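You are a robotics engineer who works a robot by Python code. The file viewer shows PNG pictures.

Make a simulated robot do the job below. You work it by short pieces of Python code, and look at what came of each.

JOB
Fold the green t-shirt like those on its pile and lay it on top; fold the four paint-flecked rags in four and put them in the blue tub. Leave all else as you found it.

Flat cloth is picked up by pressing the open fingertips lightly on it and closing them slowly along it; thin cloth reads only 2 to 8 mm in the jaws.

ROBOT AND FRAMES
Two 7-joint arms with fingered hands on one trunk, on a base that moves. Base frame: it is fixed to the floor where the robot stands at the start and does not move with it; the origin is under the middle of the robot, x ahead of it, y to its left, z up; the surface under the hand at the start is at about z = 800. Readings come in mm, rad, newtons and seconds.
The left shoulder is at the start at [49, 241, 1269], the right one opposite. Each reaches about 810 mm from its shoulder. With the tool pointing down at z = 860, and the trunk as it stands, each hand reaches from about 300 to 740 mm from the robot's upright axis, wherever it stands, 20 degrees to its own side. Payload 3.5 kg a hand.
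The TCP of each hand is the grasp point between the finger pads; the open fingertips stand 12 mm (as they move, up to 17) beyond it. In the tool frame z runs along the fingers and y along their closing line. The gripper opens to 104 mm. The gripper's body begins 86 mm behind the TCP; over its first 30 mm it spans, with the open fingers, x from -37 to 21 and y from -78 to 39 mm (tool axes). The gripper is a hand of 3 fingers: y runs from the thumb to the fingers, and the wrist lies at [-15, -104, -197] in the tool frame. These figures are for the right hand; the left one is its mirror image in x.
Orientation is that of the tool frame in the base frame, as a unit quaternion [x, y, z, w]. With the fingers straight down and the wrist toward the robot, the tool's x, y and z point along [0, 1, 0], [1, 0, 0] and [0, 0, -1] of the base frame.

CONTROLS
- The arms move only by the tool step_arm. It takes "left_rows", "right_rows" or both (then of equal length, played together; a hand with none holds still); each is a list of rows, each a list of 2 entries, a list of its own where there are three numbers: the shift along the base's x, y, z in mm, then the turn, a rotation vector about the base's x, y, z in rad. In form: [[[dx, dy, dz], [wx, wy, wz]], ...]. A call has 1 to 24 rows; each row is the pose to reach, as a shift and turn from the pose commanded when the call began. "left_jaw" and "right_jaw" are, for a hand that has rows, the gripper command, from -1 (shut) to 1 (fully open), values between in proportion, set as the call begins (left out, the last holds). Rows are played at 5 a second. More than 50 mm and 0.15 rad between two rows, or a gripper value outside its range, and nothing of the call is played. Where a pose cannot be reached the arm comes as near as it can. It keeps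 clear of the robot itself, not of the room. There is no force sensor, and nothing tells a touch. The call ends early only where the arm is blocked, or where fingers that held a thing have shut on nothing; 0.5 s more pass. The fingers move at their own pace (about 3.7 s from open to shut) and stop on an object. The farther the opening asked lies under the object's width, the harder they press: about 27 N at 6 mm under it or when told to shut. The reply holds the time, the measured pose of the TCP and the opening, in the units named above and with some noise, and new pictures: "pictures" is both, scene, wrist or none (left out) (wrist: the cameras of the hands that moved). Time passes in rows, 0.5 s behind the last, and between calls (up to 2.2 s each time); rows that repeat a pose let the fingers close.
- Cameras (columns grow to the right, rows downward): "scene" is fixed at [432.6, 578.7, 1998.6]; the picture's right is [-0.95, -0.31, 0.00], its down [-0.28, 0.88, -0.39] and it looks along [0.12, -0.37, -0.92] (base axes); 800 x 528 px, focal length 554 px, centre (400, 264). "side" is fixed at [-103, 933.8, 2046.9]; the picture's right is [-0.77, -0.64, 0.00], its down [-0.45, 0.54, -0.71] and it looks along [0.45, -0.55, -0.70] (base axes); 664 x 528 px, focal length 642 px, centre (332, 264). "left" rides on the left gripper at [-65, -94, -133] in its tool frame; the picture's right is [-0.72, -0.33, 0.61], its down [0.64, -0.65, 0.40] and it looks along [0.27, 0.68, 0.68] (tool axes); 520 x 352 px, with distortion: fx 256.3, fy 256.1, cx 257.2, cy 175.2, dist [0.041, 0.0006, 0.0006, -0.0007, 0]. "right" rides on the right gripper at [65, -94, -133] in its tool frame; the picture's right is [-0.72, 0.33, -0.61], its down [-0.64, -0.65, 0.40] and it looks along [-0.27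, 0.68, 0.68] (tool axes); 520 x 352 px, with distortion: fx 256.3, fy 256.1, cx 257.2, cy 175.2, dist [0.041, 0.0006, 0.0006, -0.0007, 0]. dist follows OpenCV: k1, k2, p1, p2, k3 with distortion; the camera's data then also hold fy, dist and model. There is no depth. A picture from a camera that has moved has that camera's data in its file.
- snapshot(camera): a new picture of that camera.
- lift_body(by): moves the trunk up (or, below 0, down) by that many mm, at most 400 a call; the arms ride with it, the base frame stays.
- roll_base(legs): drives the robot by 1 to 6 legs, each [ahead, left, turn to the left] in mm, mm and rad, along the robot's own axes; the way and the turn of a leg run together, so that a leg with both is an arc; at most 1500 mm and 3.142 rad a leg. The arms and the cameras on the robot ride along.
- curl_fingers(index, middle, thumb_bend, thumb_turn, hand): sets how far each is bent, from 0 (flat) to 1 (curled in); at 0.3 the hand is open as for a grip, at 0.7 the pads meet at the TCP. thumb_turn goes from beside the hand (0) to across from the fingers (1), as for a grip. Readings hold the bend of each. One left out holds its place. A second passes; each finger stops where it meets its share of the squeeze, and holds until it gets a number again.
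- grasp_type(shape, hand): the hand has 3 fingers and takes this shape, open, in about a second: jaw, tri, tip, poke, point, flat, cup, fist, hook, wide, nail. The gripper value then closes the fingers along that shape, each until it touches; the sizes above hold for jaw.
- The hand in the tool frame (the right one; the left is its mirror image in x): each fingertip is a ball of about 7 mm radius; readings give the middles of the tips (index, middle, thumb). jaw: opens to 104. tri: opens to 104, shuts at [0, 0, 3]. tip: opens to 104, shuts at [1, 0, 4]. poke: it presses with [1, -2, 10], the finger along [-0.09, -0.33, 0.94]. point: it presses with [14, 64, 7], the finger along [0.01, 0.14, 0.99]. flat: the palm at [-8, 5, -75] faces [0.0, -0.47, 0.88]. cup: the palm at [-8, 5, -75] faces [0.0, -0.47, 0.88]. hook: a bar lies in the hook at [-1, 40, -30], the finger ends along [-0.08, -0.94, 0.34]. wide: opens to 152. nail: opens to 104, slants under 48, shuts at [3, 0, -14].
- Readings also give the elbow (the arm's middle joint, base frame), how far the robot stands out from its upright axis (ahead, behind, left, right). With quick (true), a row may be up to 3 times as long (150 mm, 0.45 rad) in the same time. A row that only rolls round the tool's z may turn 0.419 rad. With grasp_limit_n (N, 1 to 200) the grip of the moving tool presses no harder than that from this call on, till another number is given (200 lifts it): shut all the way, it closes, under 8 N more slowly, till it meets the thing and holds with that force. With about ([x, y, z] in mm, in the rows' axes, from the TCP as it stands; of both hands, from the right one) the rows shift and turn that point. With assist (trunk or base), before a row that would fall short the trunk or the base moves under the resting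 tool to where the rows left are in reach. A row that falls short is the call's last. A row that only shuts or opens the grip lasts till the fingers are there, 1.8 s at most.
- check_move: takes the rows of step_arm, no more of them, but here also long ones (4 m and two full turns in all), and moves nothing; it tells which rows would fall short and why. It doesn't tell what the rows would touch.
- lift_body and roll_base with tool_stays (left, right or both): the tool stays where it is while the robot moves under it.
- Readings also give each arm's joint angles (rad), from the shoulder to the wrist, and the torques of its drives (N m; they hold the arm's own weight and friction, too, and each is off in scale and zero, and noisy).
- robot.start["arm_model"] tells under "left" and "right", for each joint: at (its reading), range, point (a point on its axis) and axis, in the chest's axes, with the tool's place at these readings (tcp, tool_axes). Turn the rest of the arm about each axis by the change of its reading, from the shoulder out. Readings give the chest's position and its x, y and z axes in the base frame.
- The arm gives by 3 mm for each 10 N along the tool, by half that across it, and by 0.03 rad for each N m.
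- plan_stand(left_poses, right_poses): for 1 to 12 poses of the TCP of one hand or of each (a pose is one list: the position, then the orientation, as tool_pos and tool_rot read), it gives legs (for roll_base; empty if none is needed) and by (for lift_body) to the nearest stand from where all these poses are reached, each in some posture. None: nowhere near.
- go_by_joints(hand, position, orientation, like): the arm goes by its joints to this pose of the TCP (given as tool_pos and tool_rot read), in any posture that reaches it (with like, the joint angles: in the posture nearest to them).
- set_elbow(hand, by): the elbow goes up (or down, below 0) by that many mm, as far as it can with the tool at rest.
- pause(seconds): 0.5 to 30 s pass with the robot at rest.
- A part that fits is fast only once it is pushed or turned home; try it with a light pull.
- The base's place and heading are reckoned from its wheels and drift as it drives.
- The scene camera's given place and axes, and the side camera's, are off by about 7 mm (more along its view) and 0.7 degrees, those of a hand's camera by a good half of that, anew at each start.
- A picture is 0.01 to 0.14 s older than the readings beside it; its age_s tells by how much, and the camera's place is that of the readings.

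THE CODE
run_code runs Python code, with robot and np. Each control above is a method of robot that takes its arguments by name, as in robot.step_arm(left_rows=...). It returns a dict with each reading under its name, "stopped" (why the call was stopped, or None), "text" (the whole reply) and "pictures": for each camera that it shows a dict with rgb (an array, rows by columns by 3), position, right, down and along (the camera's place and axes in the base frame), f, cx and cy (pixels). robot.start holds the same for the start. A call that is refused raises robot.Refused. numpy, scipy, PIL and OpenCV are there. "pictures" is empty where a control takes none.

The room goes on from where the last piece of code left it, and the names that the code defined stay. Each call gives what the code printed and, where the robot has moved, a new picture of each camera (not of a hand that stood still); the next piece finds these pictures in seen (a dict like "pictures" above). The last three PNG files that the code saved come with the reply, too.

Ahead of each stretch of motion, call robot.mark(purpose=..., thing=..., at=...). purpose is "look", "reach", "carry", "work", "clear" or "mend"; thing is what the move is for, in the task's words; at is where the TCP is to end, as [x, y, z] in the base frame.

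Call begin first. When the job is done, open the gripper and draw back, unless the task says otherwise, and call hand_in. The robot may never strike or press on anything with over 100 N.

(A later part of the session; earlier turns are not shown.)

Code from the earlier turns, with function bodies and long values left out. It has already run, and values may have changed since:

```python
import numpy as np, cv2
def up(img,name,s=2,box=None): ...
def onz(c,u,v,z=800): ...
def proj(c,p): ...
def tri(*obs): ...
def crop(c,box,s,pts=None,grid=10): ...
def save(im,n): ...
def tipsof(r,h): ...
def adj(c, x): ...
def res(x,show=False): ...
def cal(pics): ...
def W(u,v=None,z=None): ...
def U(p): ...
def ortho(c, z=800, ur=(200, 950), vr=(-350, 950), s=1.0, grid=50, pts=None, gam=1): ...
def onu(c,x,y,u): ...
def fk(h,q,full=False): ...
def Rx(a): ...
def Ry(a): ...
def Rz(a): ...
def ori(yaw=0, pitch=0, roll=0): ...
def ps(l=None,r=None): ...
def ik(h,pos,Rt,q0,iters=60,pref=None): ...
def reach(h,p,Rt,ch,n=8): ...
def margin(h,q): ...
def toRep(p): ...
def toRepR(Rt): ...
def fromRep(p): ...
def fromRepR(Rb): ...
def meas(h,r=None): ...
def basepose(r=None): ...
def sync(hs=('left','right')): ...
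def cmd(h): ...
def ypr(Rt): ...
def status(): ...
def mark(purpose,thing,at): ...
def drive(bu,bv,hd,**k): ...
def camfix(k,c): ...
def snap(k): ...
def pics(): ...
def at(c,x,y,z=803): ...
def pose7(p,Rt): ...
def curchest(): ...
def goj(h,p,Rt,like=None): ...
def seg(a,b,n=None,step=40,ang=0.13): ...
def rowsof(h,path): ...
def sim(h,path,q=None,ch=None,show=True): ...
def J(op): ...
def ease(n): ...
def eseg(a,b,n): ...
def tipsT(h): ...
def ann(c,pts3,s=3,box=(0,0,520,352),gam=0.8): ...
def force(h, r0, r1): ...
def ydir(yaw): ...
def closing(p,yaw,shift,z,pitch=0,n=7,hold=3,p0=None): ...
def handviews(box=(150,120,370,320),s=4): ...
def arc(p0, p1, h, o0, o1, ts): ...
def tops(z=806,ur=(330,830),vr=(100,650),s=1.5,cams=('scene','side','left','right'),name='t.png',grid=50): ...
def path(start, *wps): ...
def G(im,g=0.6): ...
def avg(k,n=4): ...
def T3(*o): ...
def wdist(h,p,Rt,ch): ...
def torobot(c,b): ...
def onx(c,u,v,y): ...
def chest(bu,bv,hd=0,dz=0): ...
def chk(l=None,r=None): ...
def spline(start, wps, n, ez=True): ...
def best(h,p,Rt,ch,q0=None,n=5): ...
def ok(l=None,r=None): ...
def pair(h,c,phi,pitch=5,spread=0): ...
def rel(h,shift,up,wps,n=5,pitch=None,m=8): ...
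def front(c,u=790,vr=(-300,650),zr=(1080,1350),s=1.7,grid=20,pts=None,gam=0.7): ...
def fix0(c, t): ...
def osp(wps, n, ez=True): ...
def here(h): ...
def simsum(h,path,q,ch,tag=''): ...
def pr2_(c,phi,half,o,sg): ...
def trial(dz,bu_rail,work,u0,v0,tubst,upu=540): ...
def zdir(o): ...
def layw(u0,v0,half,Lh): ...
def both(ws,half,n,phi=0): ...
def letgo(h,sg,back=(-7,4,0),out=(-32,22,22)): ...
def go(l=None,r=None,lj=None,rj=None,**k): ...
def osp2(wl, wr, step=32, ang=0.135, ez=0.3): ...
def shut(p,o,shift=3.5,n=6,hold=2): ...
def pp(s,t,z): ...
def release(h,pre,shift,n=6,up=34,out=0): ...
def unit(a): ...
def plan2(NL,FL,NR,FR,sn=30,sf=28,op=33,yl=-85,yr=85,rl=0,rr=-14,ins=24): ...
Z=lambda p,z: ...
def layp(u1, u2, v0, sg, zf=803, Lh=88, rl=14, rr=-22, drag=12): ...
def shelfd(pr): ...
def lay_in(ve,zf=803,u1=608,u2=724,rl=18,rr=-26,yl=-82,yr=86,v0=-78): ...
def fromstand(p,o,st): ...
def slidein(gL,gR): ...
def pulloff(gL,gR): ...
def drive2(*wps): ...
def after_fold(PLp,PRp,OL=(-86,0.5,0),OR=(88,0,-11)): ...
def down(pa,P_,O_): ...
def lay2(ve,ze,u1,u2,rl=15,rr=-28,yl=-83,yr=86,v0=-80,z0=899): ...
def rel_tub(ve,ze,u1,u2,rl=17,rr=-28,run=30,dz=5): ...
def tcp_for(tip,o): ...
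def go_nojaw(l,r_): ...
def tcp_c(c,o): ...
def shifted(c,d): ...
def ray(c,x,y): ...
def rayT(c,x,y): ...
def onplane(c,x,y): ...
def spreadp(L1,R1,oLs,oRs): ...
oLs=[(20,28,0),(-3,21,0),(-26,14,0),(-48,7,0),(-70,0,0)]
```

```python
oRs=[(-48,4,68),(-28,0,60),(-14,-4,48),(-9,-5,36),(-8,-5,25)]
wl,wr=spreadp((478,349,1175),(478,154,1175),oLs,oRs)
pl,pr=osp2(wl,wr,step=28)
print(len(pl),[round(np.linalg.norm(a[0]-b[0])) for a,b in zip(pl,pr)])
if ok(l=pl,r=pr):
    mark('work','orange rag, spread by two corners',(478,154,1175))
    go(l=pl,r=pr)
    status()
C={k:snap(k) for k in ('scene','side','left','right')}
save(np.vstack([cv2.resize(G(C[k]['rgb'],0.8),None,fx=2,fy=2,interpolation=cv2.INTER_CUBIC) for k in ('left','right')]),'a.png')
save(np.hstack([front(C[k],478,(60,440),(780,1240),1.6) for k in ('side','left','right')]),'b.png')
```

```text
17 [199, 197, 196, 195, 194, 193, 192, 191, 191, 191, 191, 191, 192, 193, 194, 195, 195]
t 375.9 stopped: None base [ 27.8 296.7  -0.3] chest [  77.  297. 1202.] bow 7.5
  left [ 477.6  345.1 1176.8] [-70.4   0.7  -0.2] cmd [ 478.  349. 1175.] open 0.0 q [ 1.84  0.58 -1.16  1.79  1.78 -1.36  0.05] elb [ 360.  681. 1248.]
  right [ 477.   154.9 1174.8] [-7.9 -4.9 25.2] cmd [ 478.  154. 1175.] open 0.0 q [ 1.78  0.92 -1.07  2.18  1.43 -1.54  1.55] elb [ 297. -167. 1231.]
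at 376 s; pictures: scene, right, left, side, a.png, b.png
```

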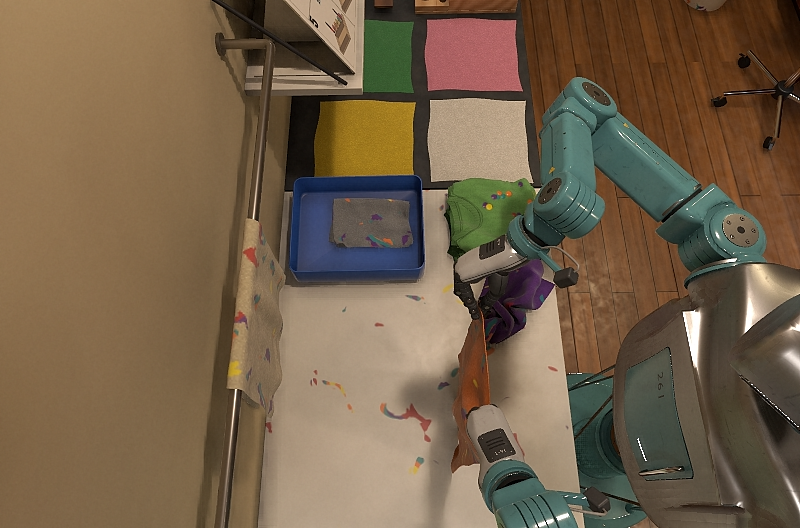

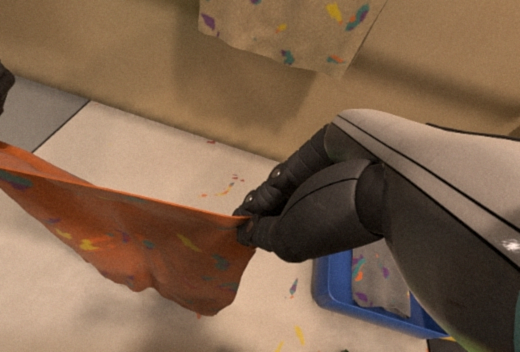

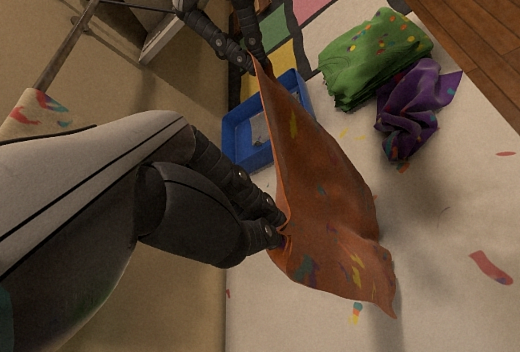

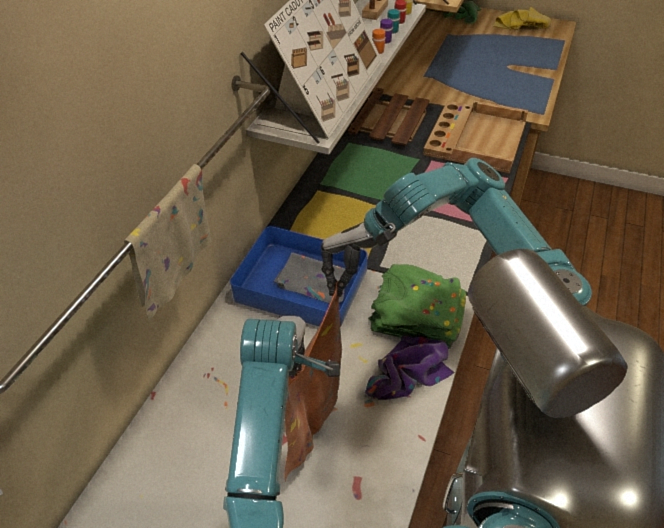

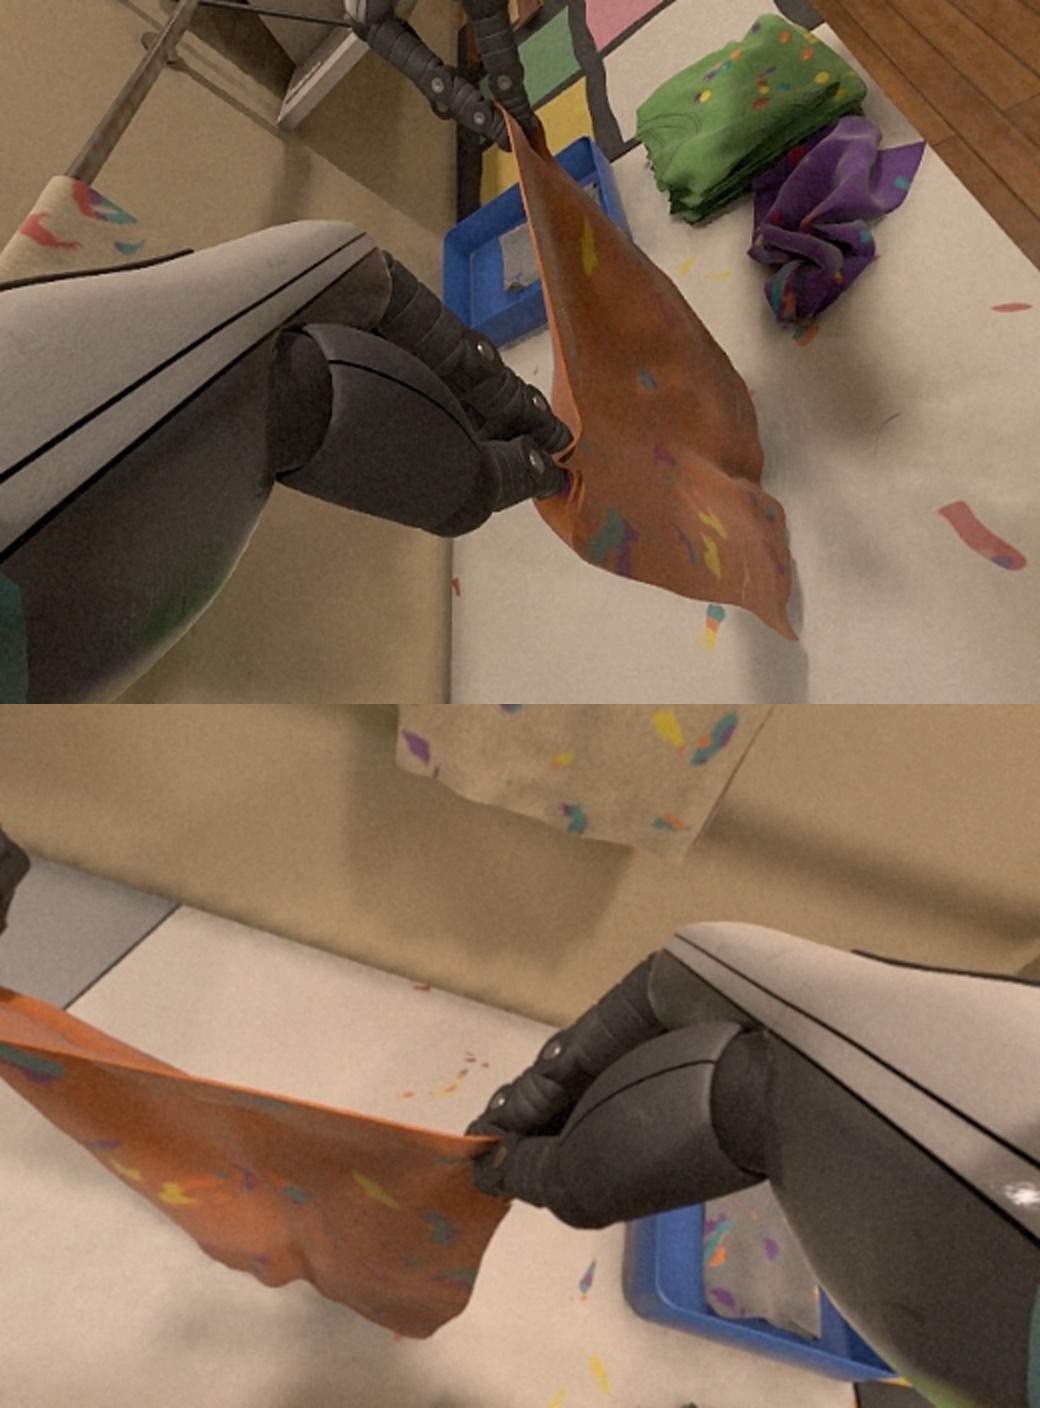

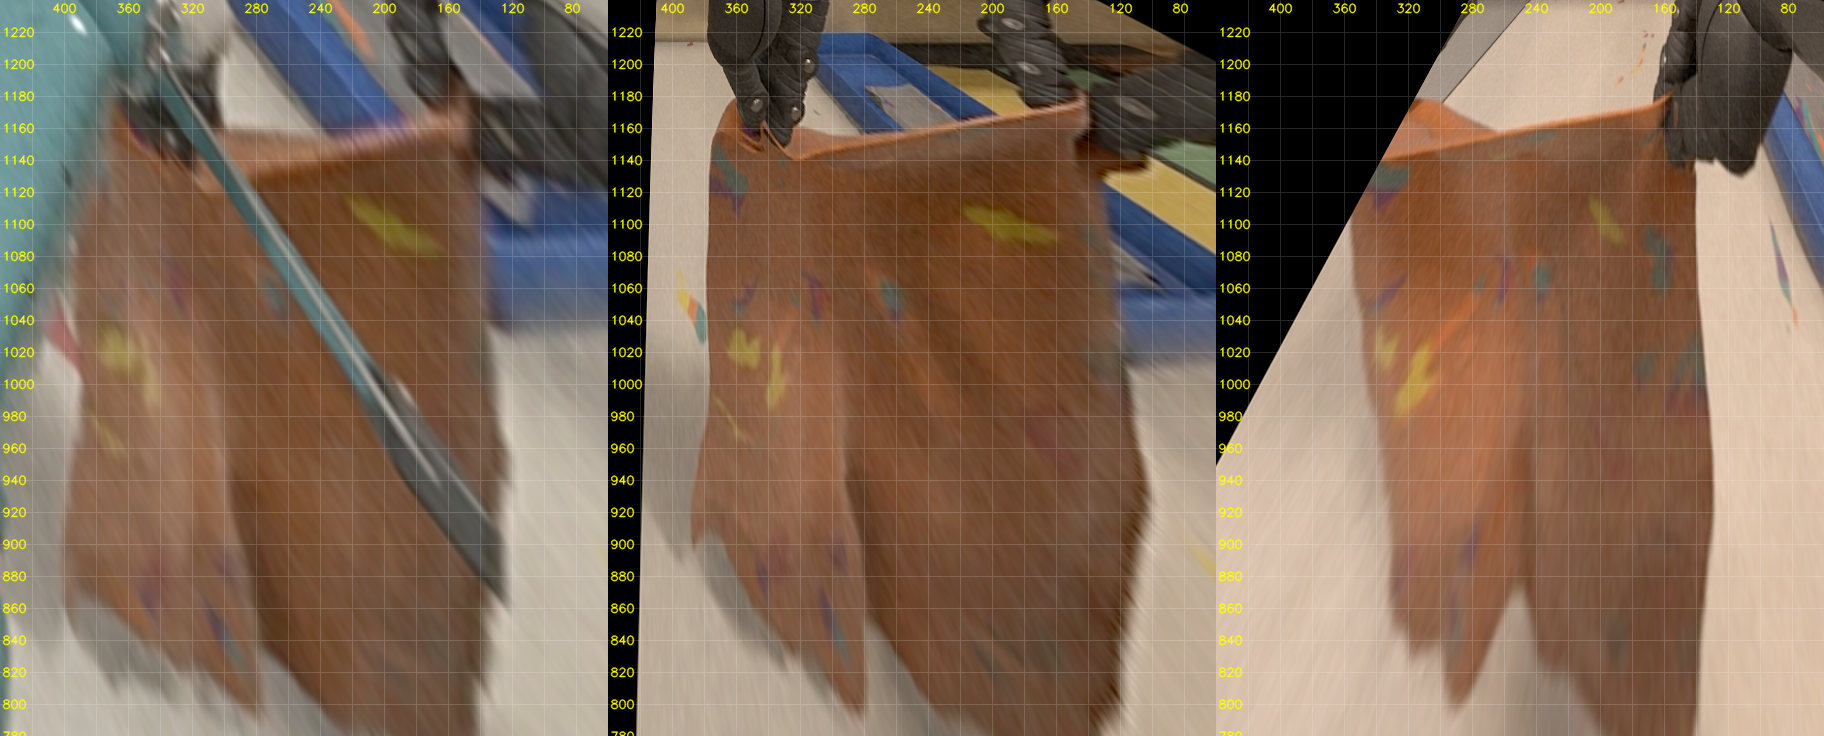

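```python
C={k:avg(k,3) for k in ('scene','side','left','right')}
a=crop(G(C['scene']['rgb'],0.8),(420,300,520,490),4.5)
b=crop(G(C['side']['rgb'],0.8),(260,300,360,490),4.5)
c=crop(G(C['left']['rgb'],0.8),(310,145,430,335),4.5)
save(np.hstack([a,b,c]),'a.png')
save(crop(G(C['right']['rgb'],0.8),(30,190,270,340),5),'b.png')
```

```text
at 378 s; pictures: a.png, b.png
```

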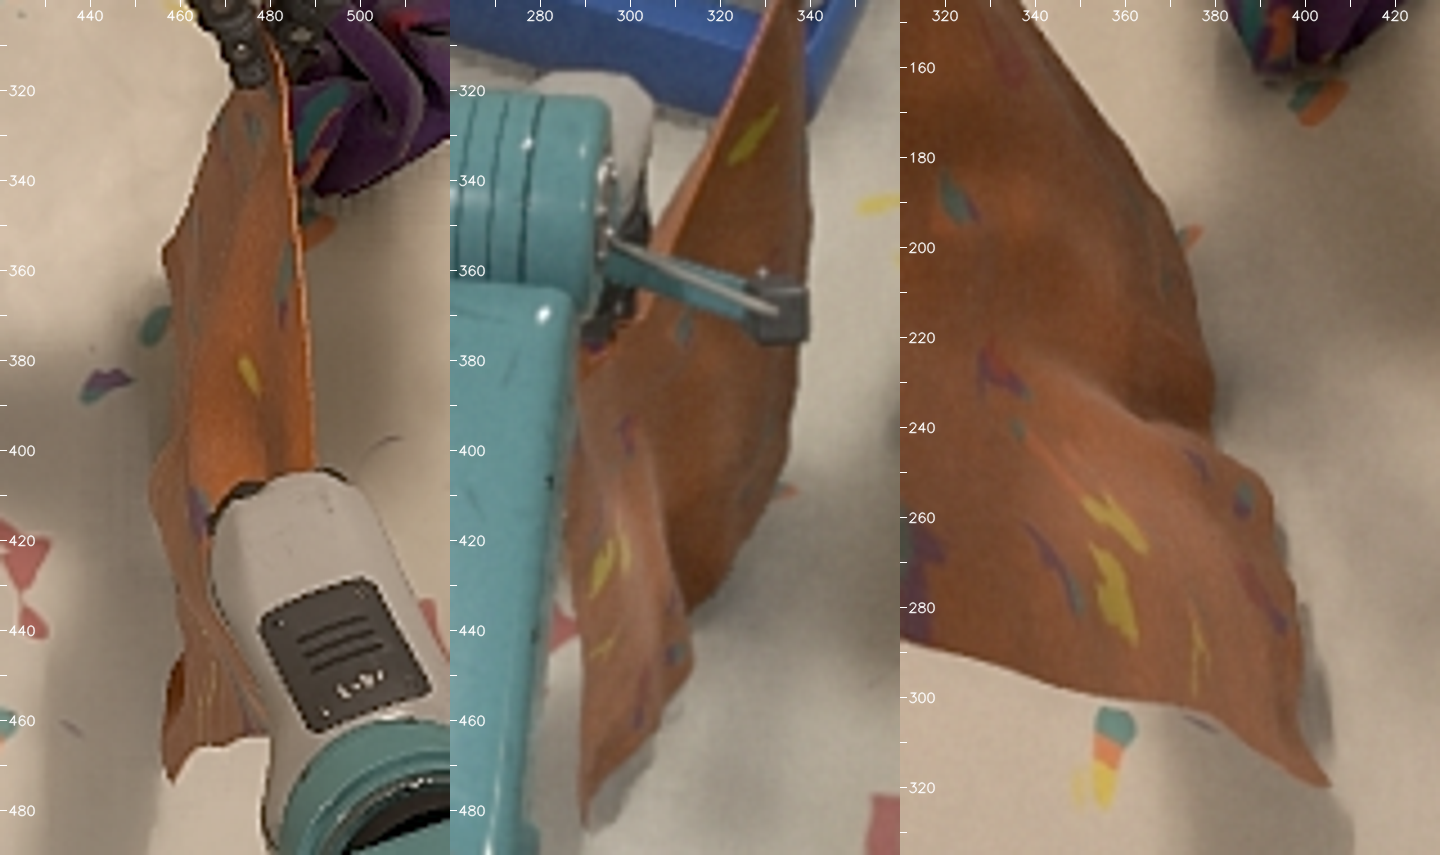

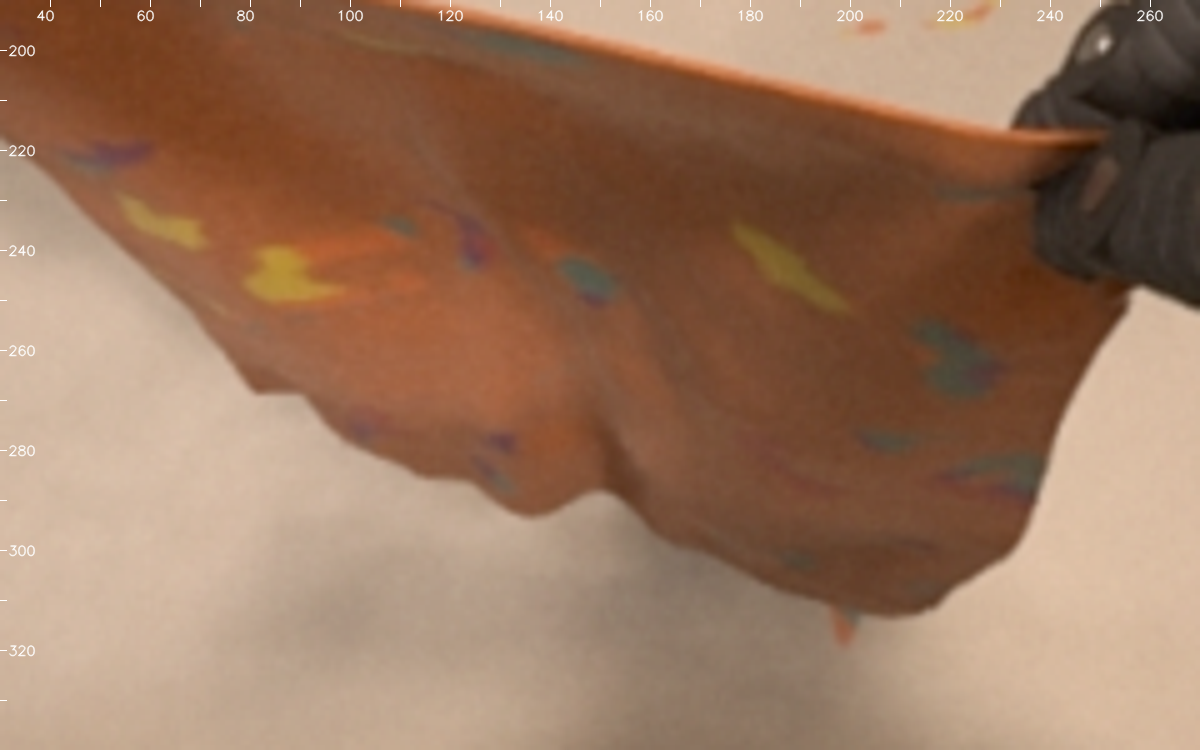

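```python
print(T3((C['scene'],458,474),(C['side'],290.5,483),(C['left'],405.5,319.5),(C['right'],81,268)))
print(T3((C['scene'],458,474),(C['left'],405.5,319.5),(C['right'],81,268)))
for q in ((216,311),(233,300),(205,313)):
    print('R',T3((C['scene'],456.5,355),(C['right'],)+q))
print('teal',T3((C['side'],310,445),(C['left'],386.5,256),(C['right'],129,286)))
print('edge bump',T3((C['side'],314,448),(C['left'],392,253),(C['right'],136,293)))
print('yellow',T3((C['side'],327,330),(C['scene'],475,383),(C['right'],187,243)))
print('teal2',T3((C['side'],312,372),(C['left'],323,188),(C['right'],148,246)))
```

```text
(array([485.1, 382. , 827.2]), [0.9, 0.9, 1.0, 1.0])
(array([485.3, 382.5, 824.7]), [0.9, 0.6, 0.6])
R (array([479.3, 144. , 825.7]), [1.8, 1.8])
R (array([488.7, 138.2, 864.1]), [17.2, 17.2])
R (array([475.3, 154.5, 841.2]), [7.1, 7.1])
teal (array([478.6, 293.7, 835.8]), [0.9, 0.5, 1.1])
edge bump (array([474.5, 284. , 809.9]), [0.8, 1.1, 0.3])
yellow (array([ 476.5,  219.6, 1106. ]), [15.8, 35.8, 22.7])
teal2 (array([ 488.7,  246.1, 1027.5]), [1.8, 2.0, 0.2])
at 378 s; pictures: none, as the robot has not moved
```

```python
zt=1149;u0=482
cs=[(u0+30,zt-28),(u0+105,zt-105),(u0+178,zt-170)]
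wl=[here('left')]+[([u,345,z],o) for (u,z),o in zip(cs,[(-71,0,0),(-72,0,0),(-73,0,0)])]
wr=[here('right')]+[([u,155,z],o) for (u,z),o in zip(cs,[(-8,-7,23),(-8,-6,21),(-8,0,18)])]
pl=osp(wl,20);pr=osp(wr,20)
ql=simsum('left',pl,None,curchest());qr=simsum('right',pr,None,curchest())
fl=osp([wl[-1],([600,345,922],(-75,0,0)),([550,345,864],(-78,0,0)),([517,345,825],(-80,0,0))],13)
fr=osp([wr[-1],([600,155,922],(-8,10,15)),([550,155,864],(-8,20,12)),([517,155,825],(-8,26,10))],13)
simsum('left',fl,ql,curchest());simsum('right',fr,qr,curchest())
if ok(l=pl,r=pr):
    mark('work','orange rag, lay down for first fold',wr[-1][0])
    go(l=pl,r=pr);status()
C=tops(803,(420,780),(40,460),1.6)
```

```text
left err 0 margin 0.62 at 19 / 20 [ 1.54  0.22 -1.26  0.83  1.71 -1.17 -0.77] end [ 1.54  0.22 -1.26  0.83  1.71 -1.17 -0.77] elbow zmin [ 395.  577. 1160.]
 right err 0 margin 0.35 at 0 / 20 [ 1.77  0.91 -1.08  2.17  1.41 -1.54  1.54] end [ 1.47  0.64 -1.35  1.56  0.93 -1.09  1.22] elbow zmin [ 348. -102. 1146.]
 left err 0 margin 0.66 at 0 / 13 [ 1.52  0.25 -1.27  0.9   1.7  -1.16 -0.74] end [ 1.2   0.53 -1.43  1.52  1.47 -0.86 -0.55] elbow zmin [ 341.  665. 1072.]
 right err 0 margin 0.46 at 10 / 13 [ 1.    0.77 -1.58  2.06 -0.22 -1.27  1.82] end [ 0.93  0.75 -1.62  2.04 -0.35 -1.3   1.86] elbow zmin [ 267. -128. 1032.]
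t 382.2 stopped: None base [ 27.8 296.7  -0.3] chest [  77.  298. 1201.] bow 7.5
  left [659.7 342.  979.8] [-73.1   0.2  -0.1] cmd [660. 345. 979.] open 0.0 q [ 1.53  0.22 -1.24  0.84  1.68 -1.18 -0.76] elb [ 395.  576. 1157.]
  right [660.2 155.7 980.2] [-7.6 -0.1 18.3] cmd [660. 155. 979.] open 0.0 q [ 1.46  0.64 -1.34  1.56  0.94 -1.09  1.21] elb [ 348. -102. 1145.]
at 383 s; pictures: scene, right, left, side, t.png
```

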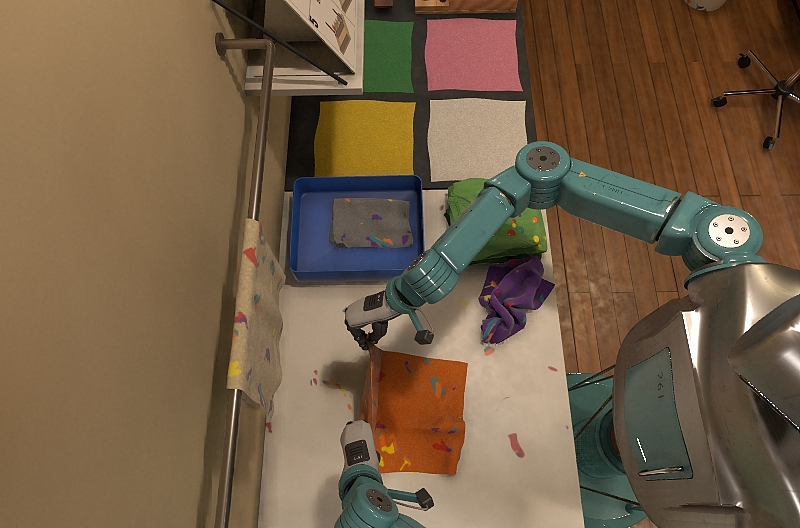

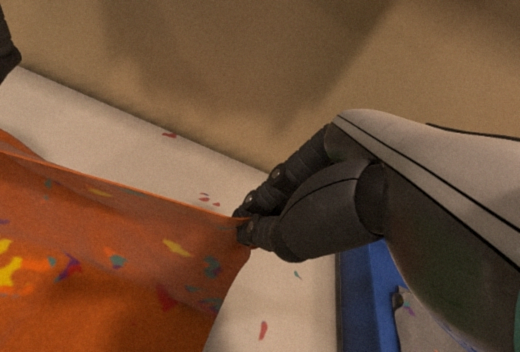

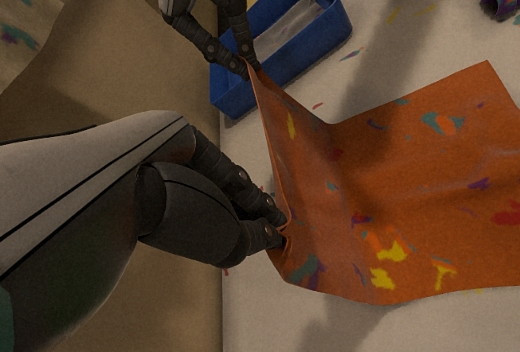

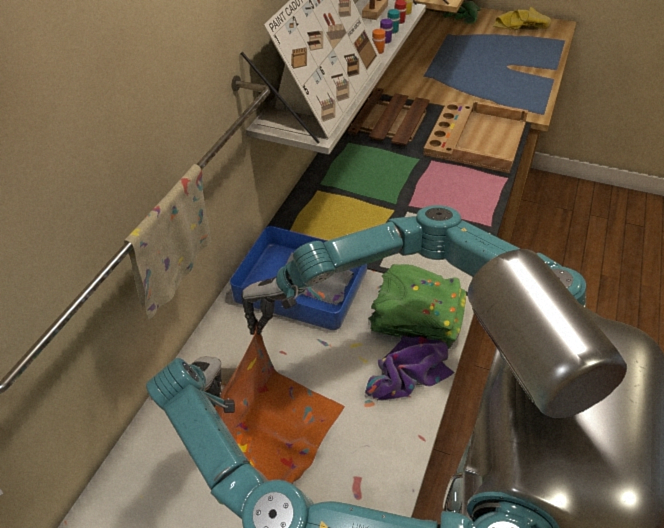

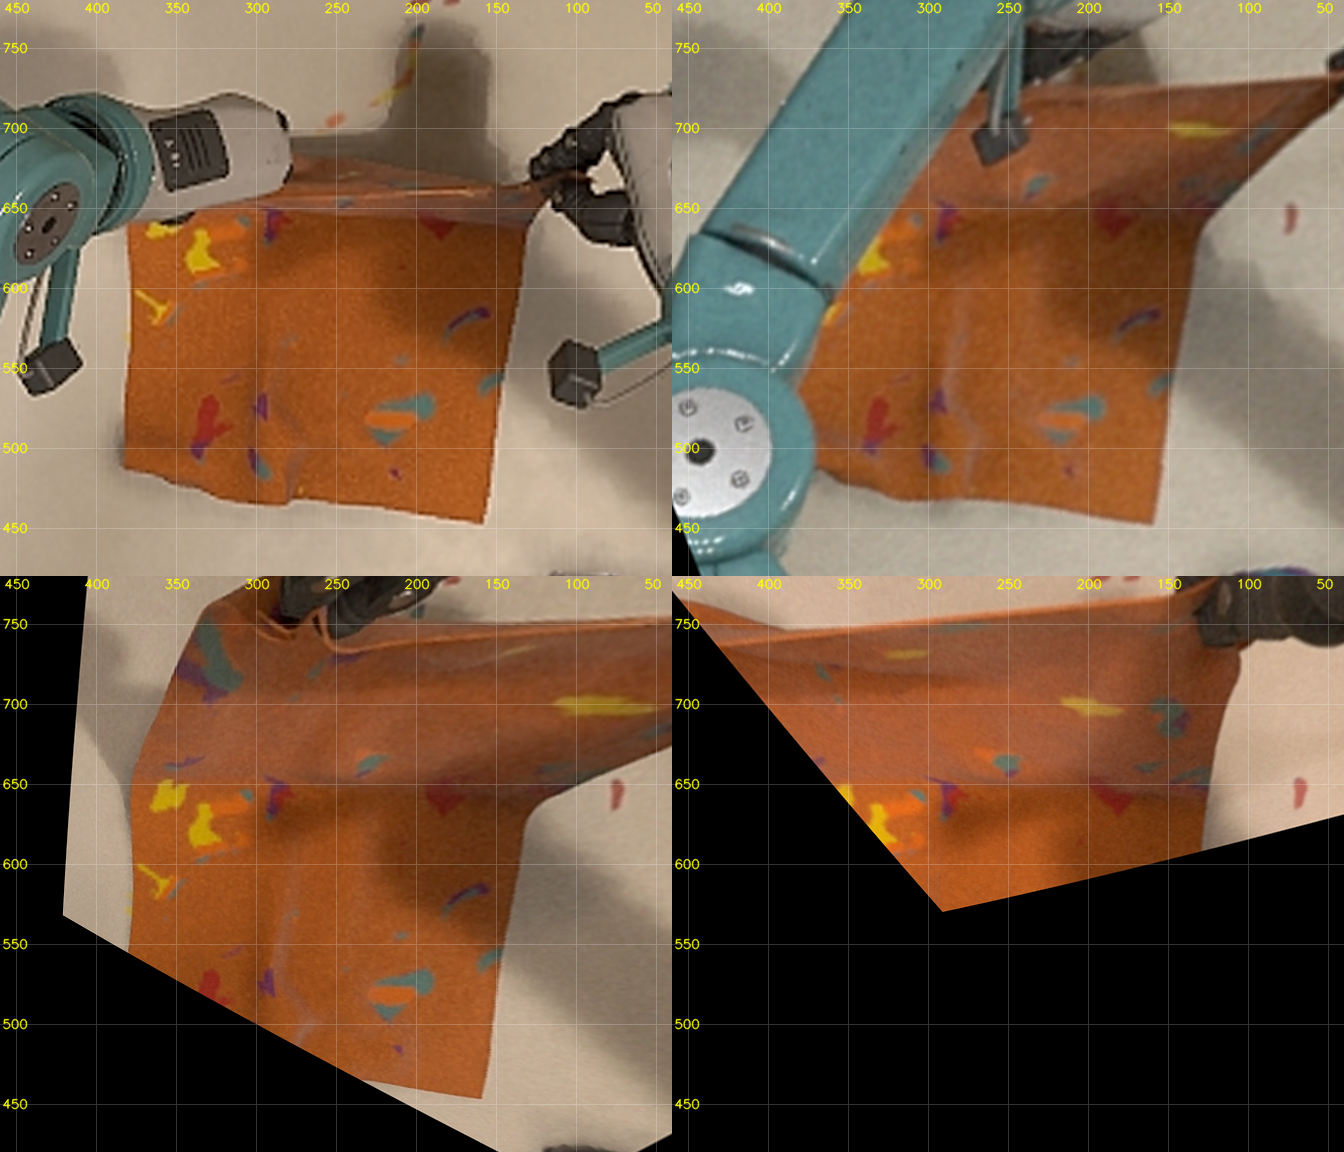

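```python
fl=osp([here('left'),([605,345,928],(-76,0,0)),([556,347,868],(-81,0,0)),([520,349,826],(-86,0,0))],14)
fr=osp([here('right'),([592,157,928],(-10,10,15)),([530,161,868],(-13,20,12)),([488,164,826],(-15,26,10))],14)
print([round(np.linalg.norm(a[0]-b[0])) for a,b in zip(fl,fr)])
if ok(l=fl,r=fr):
    mark('work','orange rag, first fold',fr[-1][0])
    go(l=fl,r=fr);status()
C=tops(808,(420,720),(80,440),1.9)
```

```text
[190, 190, 189, 189, 189, 188, 188, 188, 188, 188, 188, 188, 188, 188]
t 385.8 stopped: None base [ 27.8 296.7  -0.3] chest [  78.  298. 1200.] bow 7.6
  left [520.1 346.4 827.2] [-86.    0.1  -0. ] cmd [520. 349. 826.] open 0.0 q [ 1.21  0.51 -1.4   1.46  1.57 -0.92 -0.72] elb [ 345.  659. 1070.]
  right [488.9 163.3 826.9] [-15.   25.9  10.2] cmd [488. 164. 826.] open 0.0 q [ 0.95  0.67 -1.7   2.11 -0.35 -1.57  1.94] elb [ 279. -109. 1022.]
at 386 s; pictures: scene, right, left, side, t.png
```

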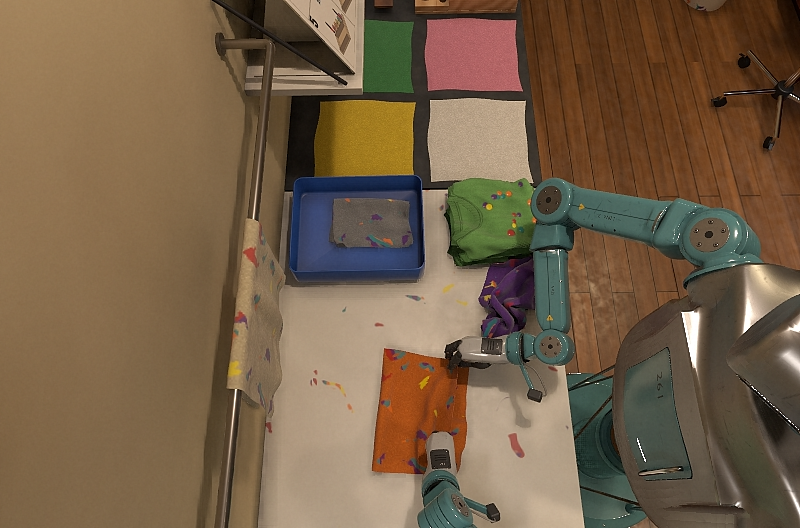

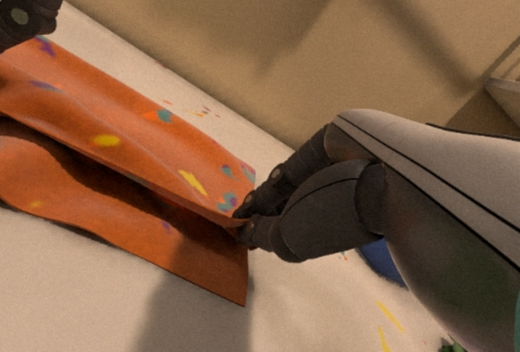

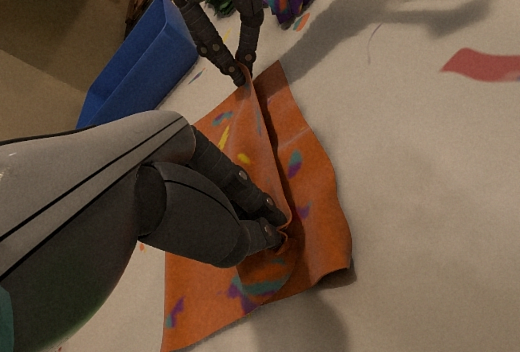

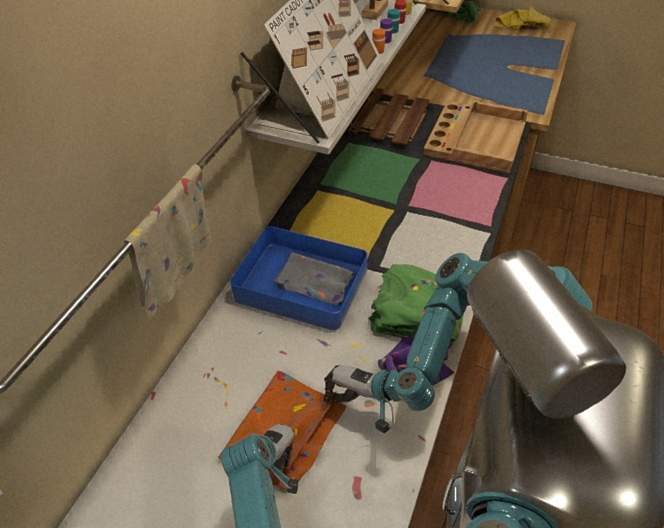

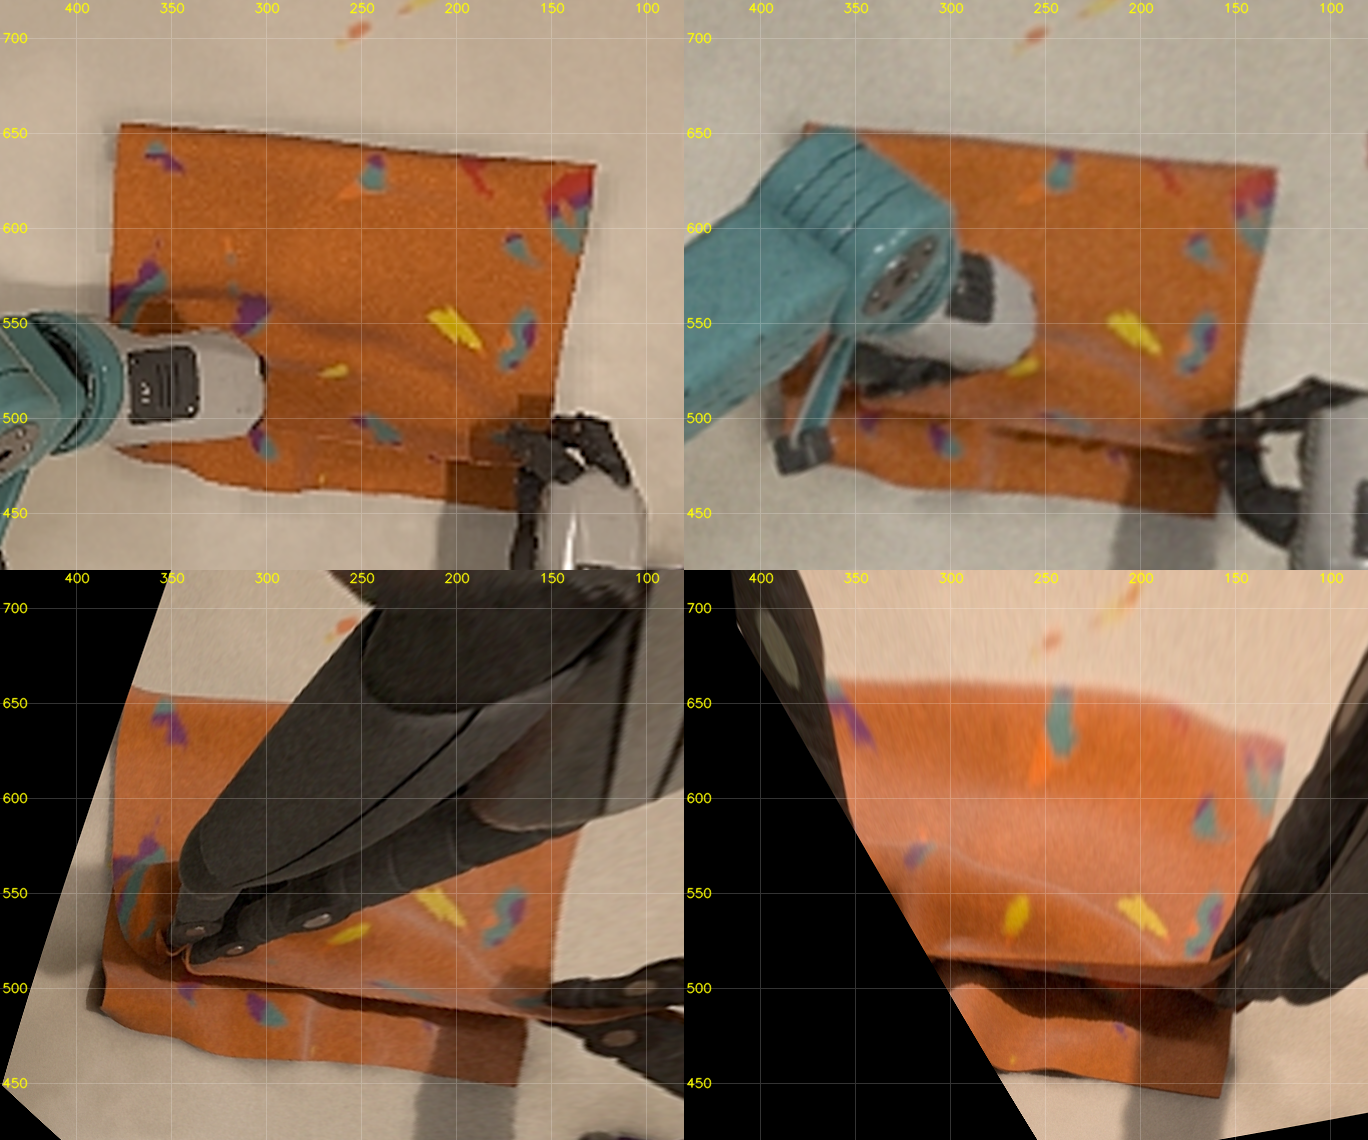

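```python
c=avg('left',4);d=avg('right',4)
save(crop(G(c['rgb'],0.7),(210,170,370,330),6),'a.png')
save(crop(G(d['rgb'],0.7),(0,60,300,320),4),'b.png')
```

```text
at 386 s; pictures: a.png, b.png
```

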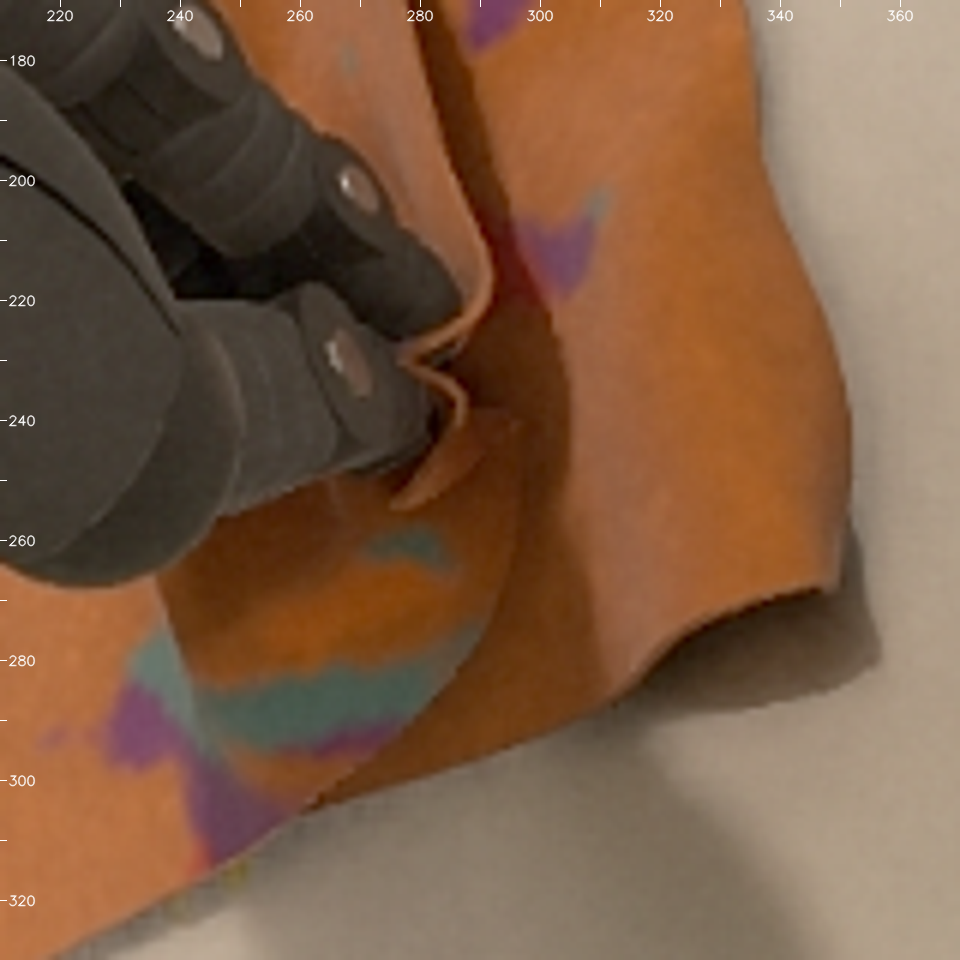

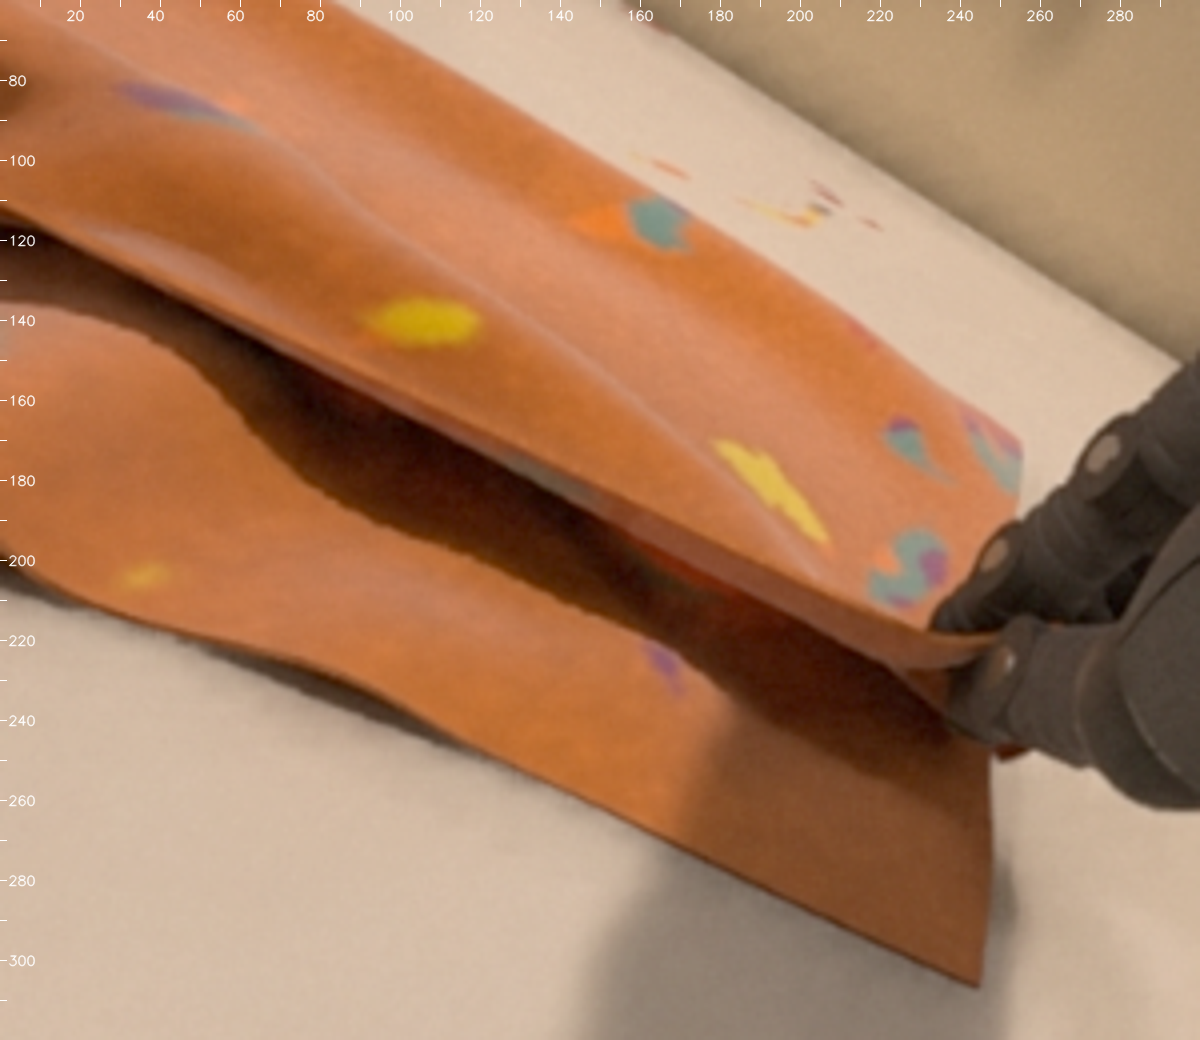

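```python
fl=osp([here('left'),([505,352,838],(-88,0,0)),([489,353,837],(-90,0,0)),([491,348,826],(-91,0,0)),([495,340,818],(-92,0,0))],9)
fr=osp([here('right'),([482,165,827],(-15,27,10)),([477,165,824],(-15,27,10))],9)
if ok(l=fl,r=fr):
    mark('work','orange rag, first fold',fl[-1][0])
    go(l=fl,r=fr);status()
C=tops(808,(420,720),(80,440),1.9)
save(crop(G(C['left']['rgb'],0.7),(210,170,370,330),5),'a.png')
```

```text
t 388.0 stopped: None base [ 27.8 296.7  -0.3] chest [  78.  298. 1200.] bow 7.6
  left [495.2 339.5 818.8] [-92.   -0.   -0.1] cmd [495. 340. 818.] open 0.0 q [ 1.18  0.51 -1.4   1.5   1.57 -0.94 -0.79] elb [ 341.  659. 1063.]
  right [477.6 163.5 824.5] [-14.9  27.   10.1] cmd [477. 165. 824.] open 0.0 q [ 0.92  0.67 -1.72  2.12 -0.41 -1.59  1.94] elb [ 274. -108. 1016.]
at 388 s; pictures: scene, right, left, side, t.png, a.png
```

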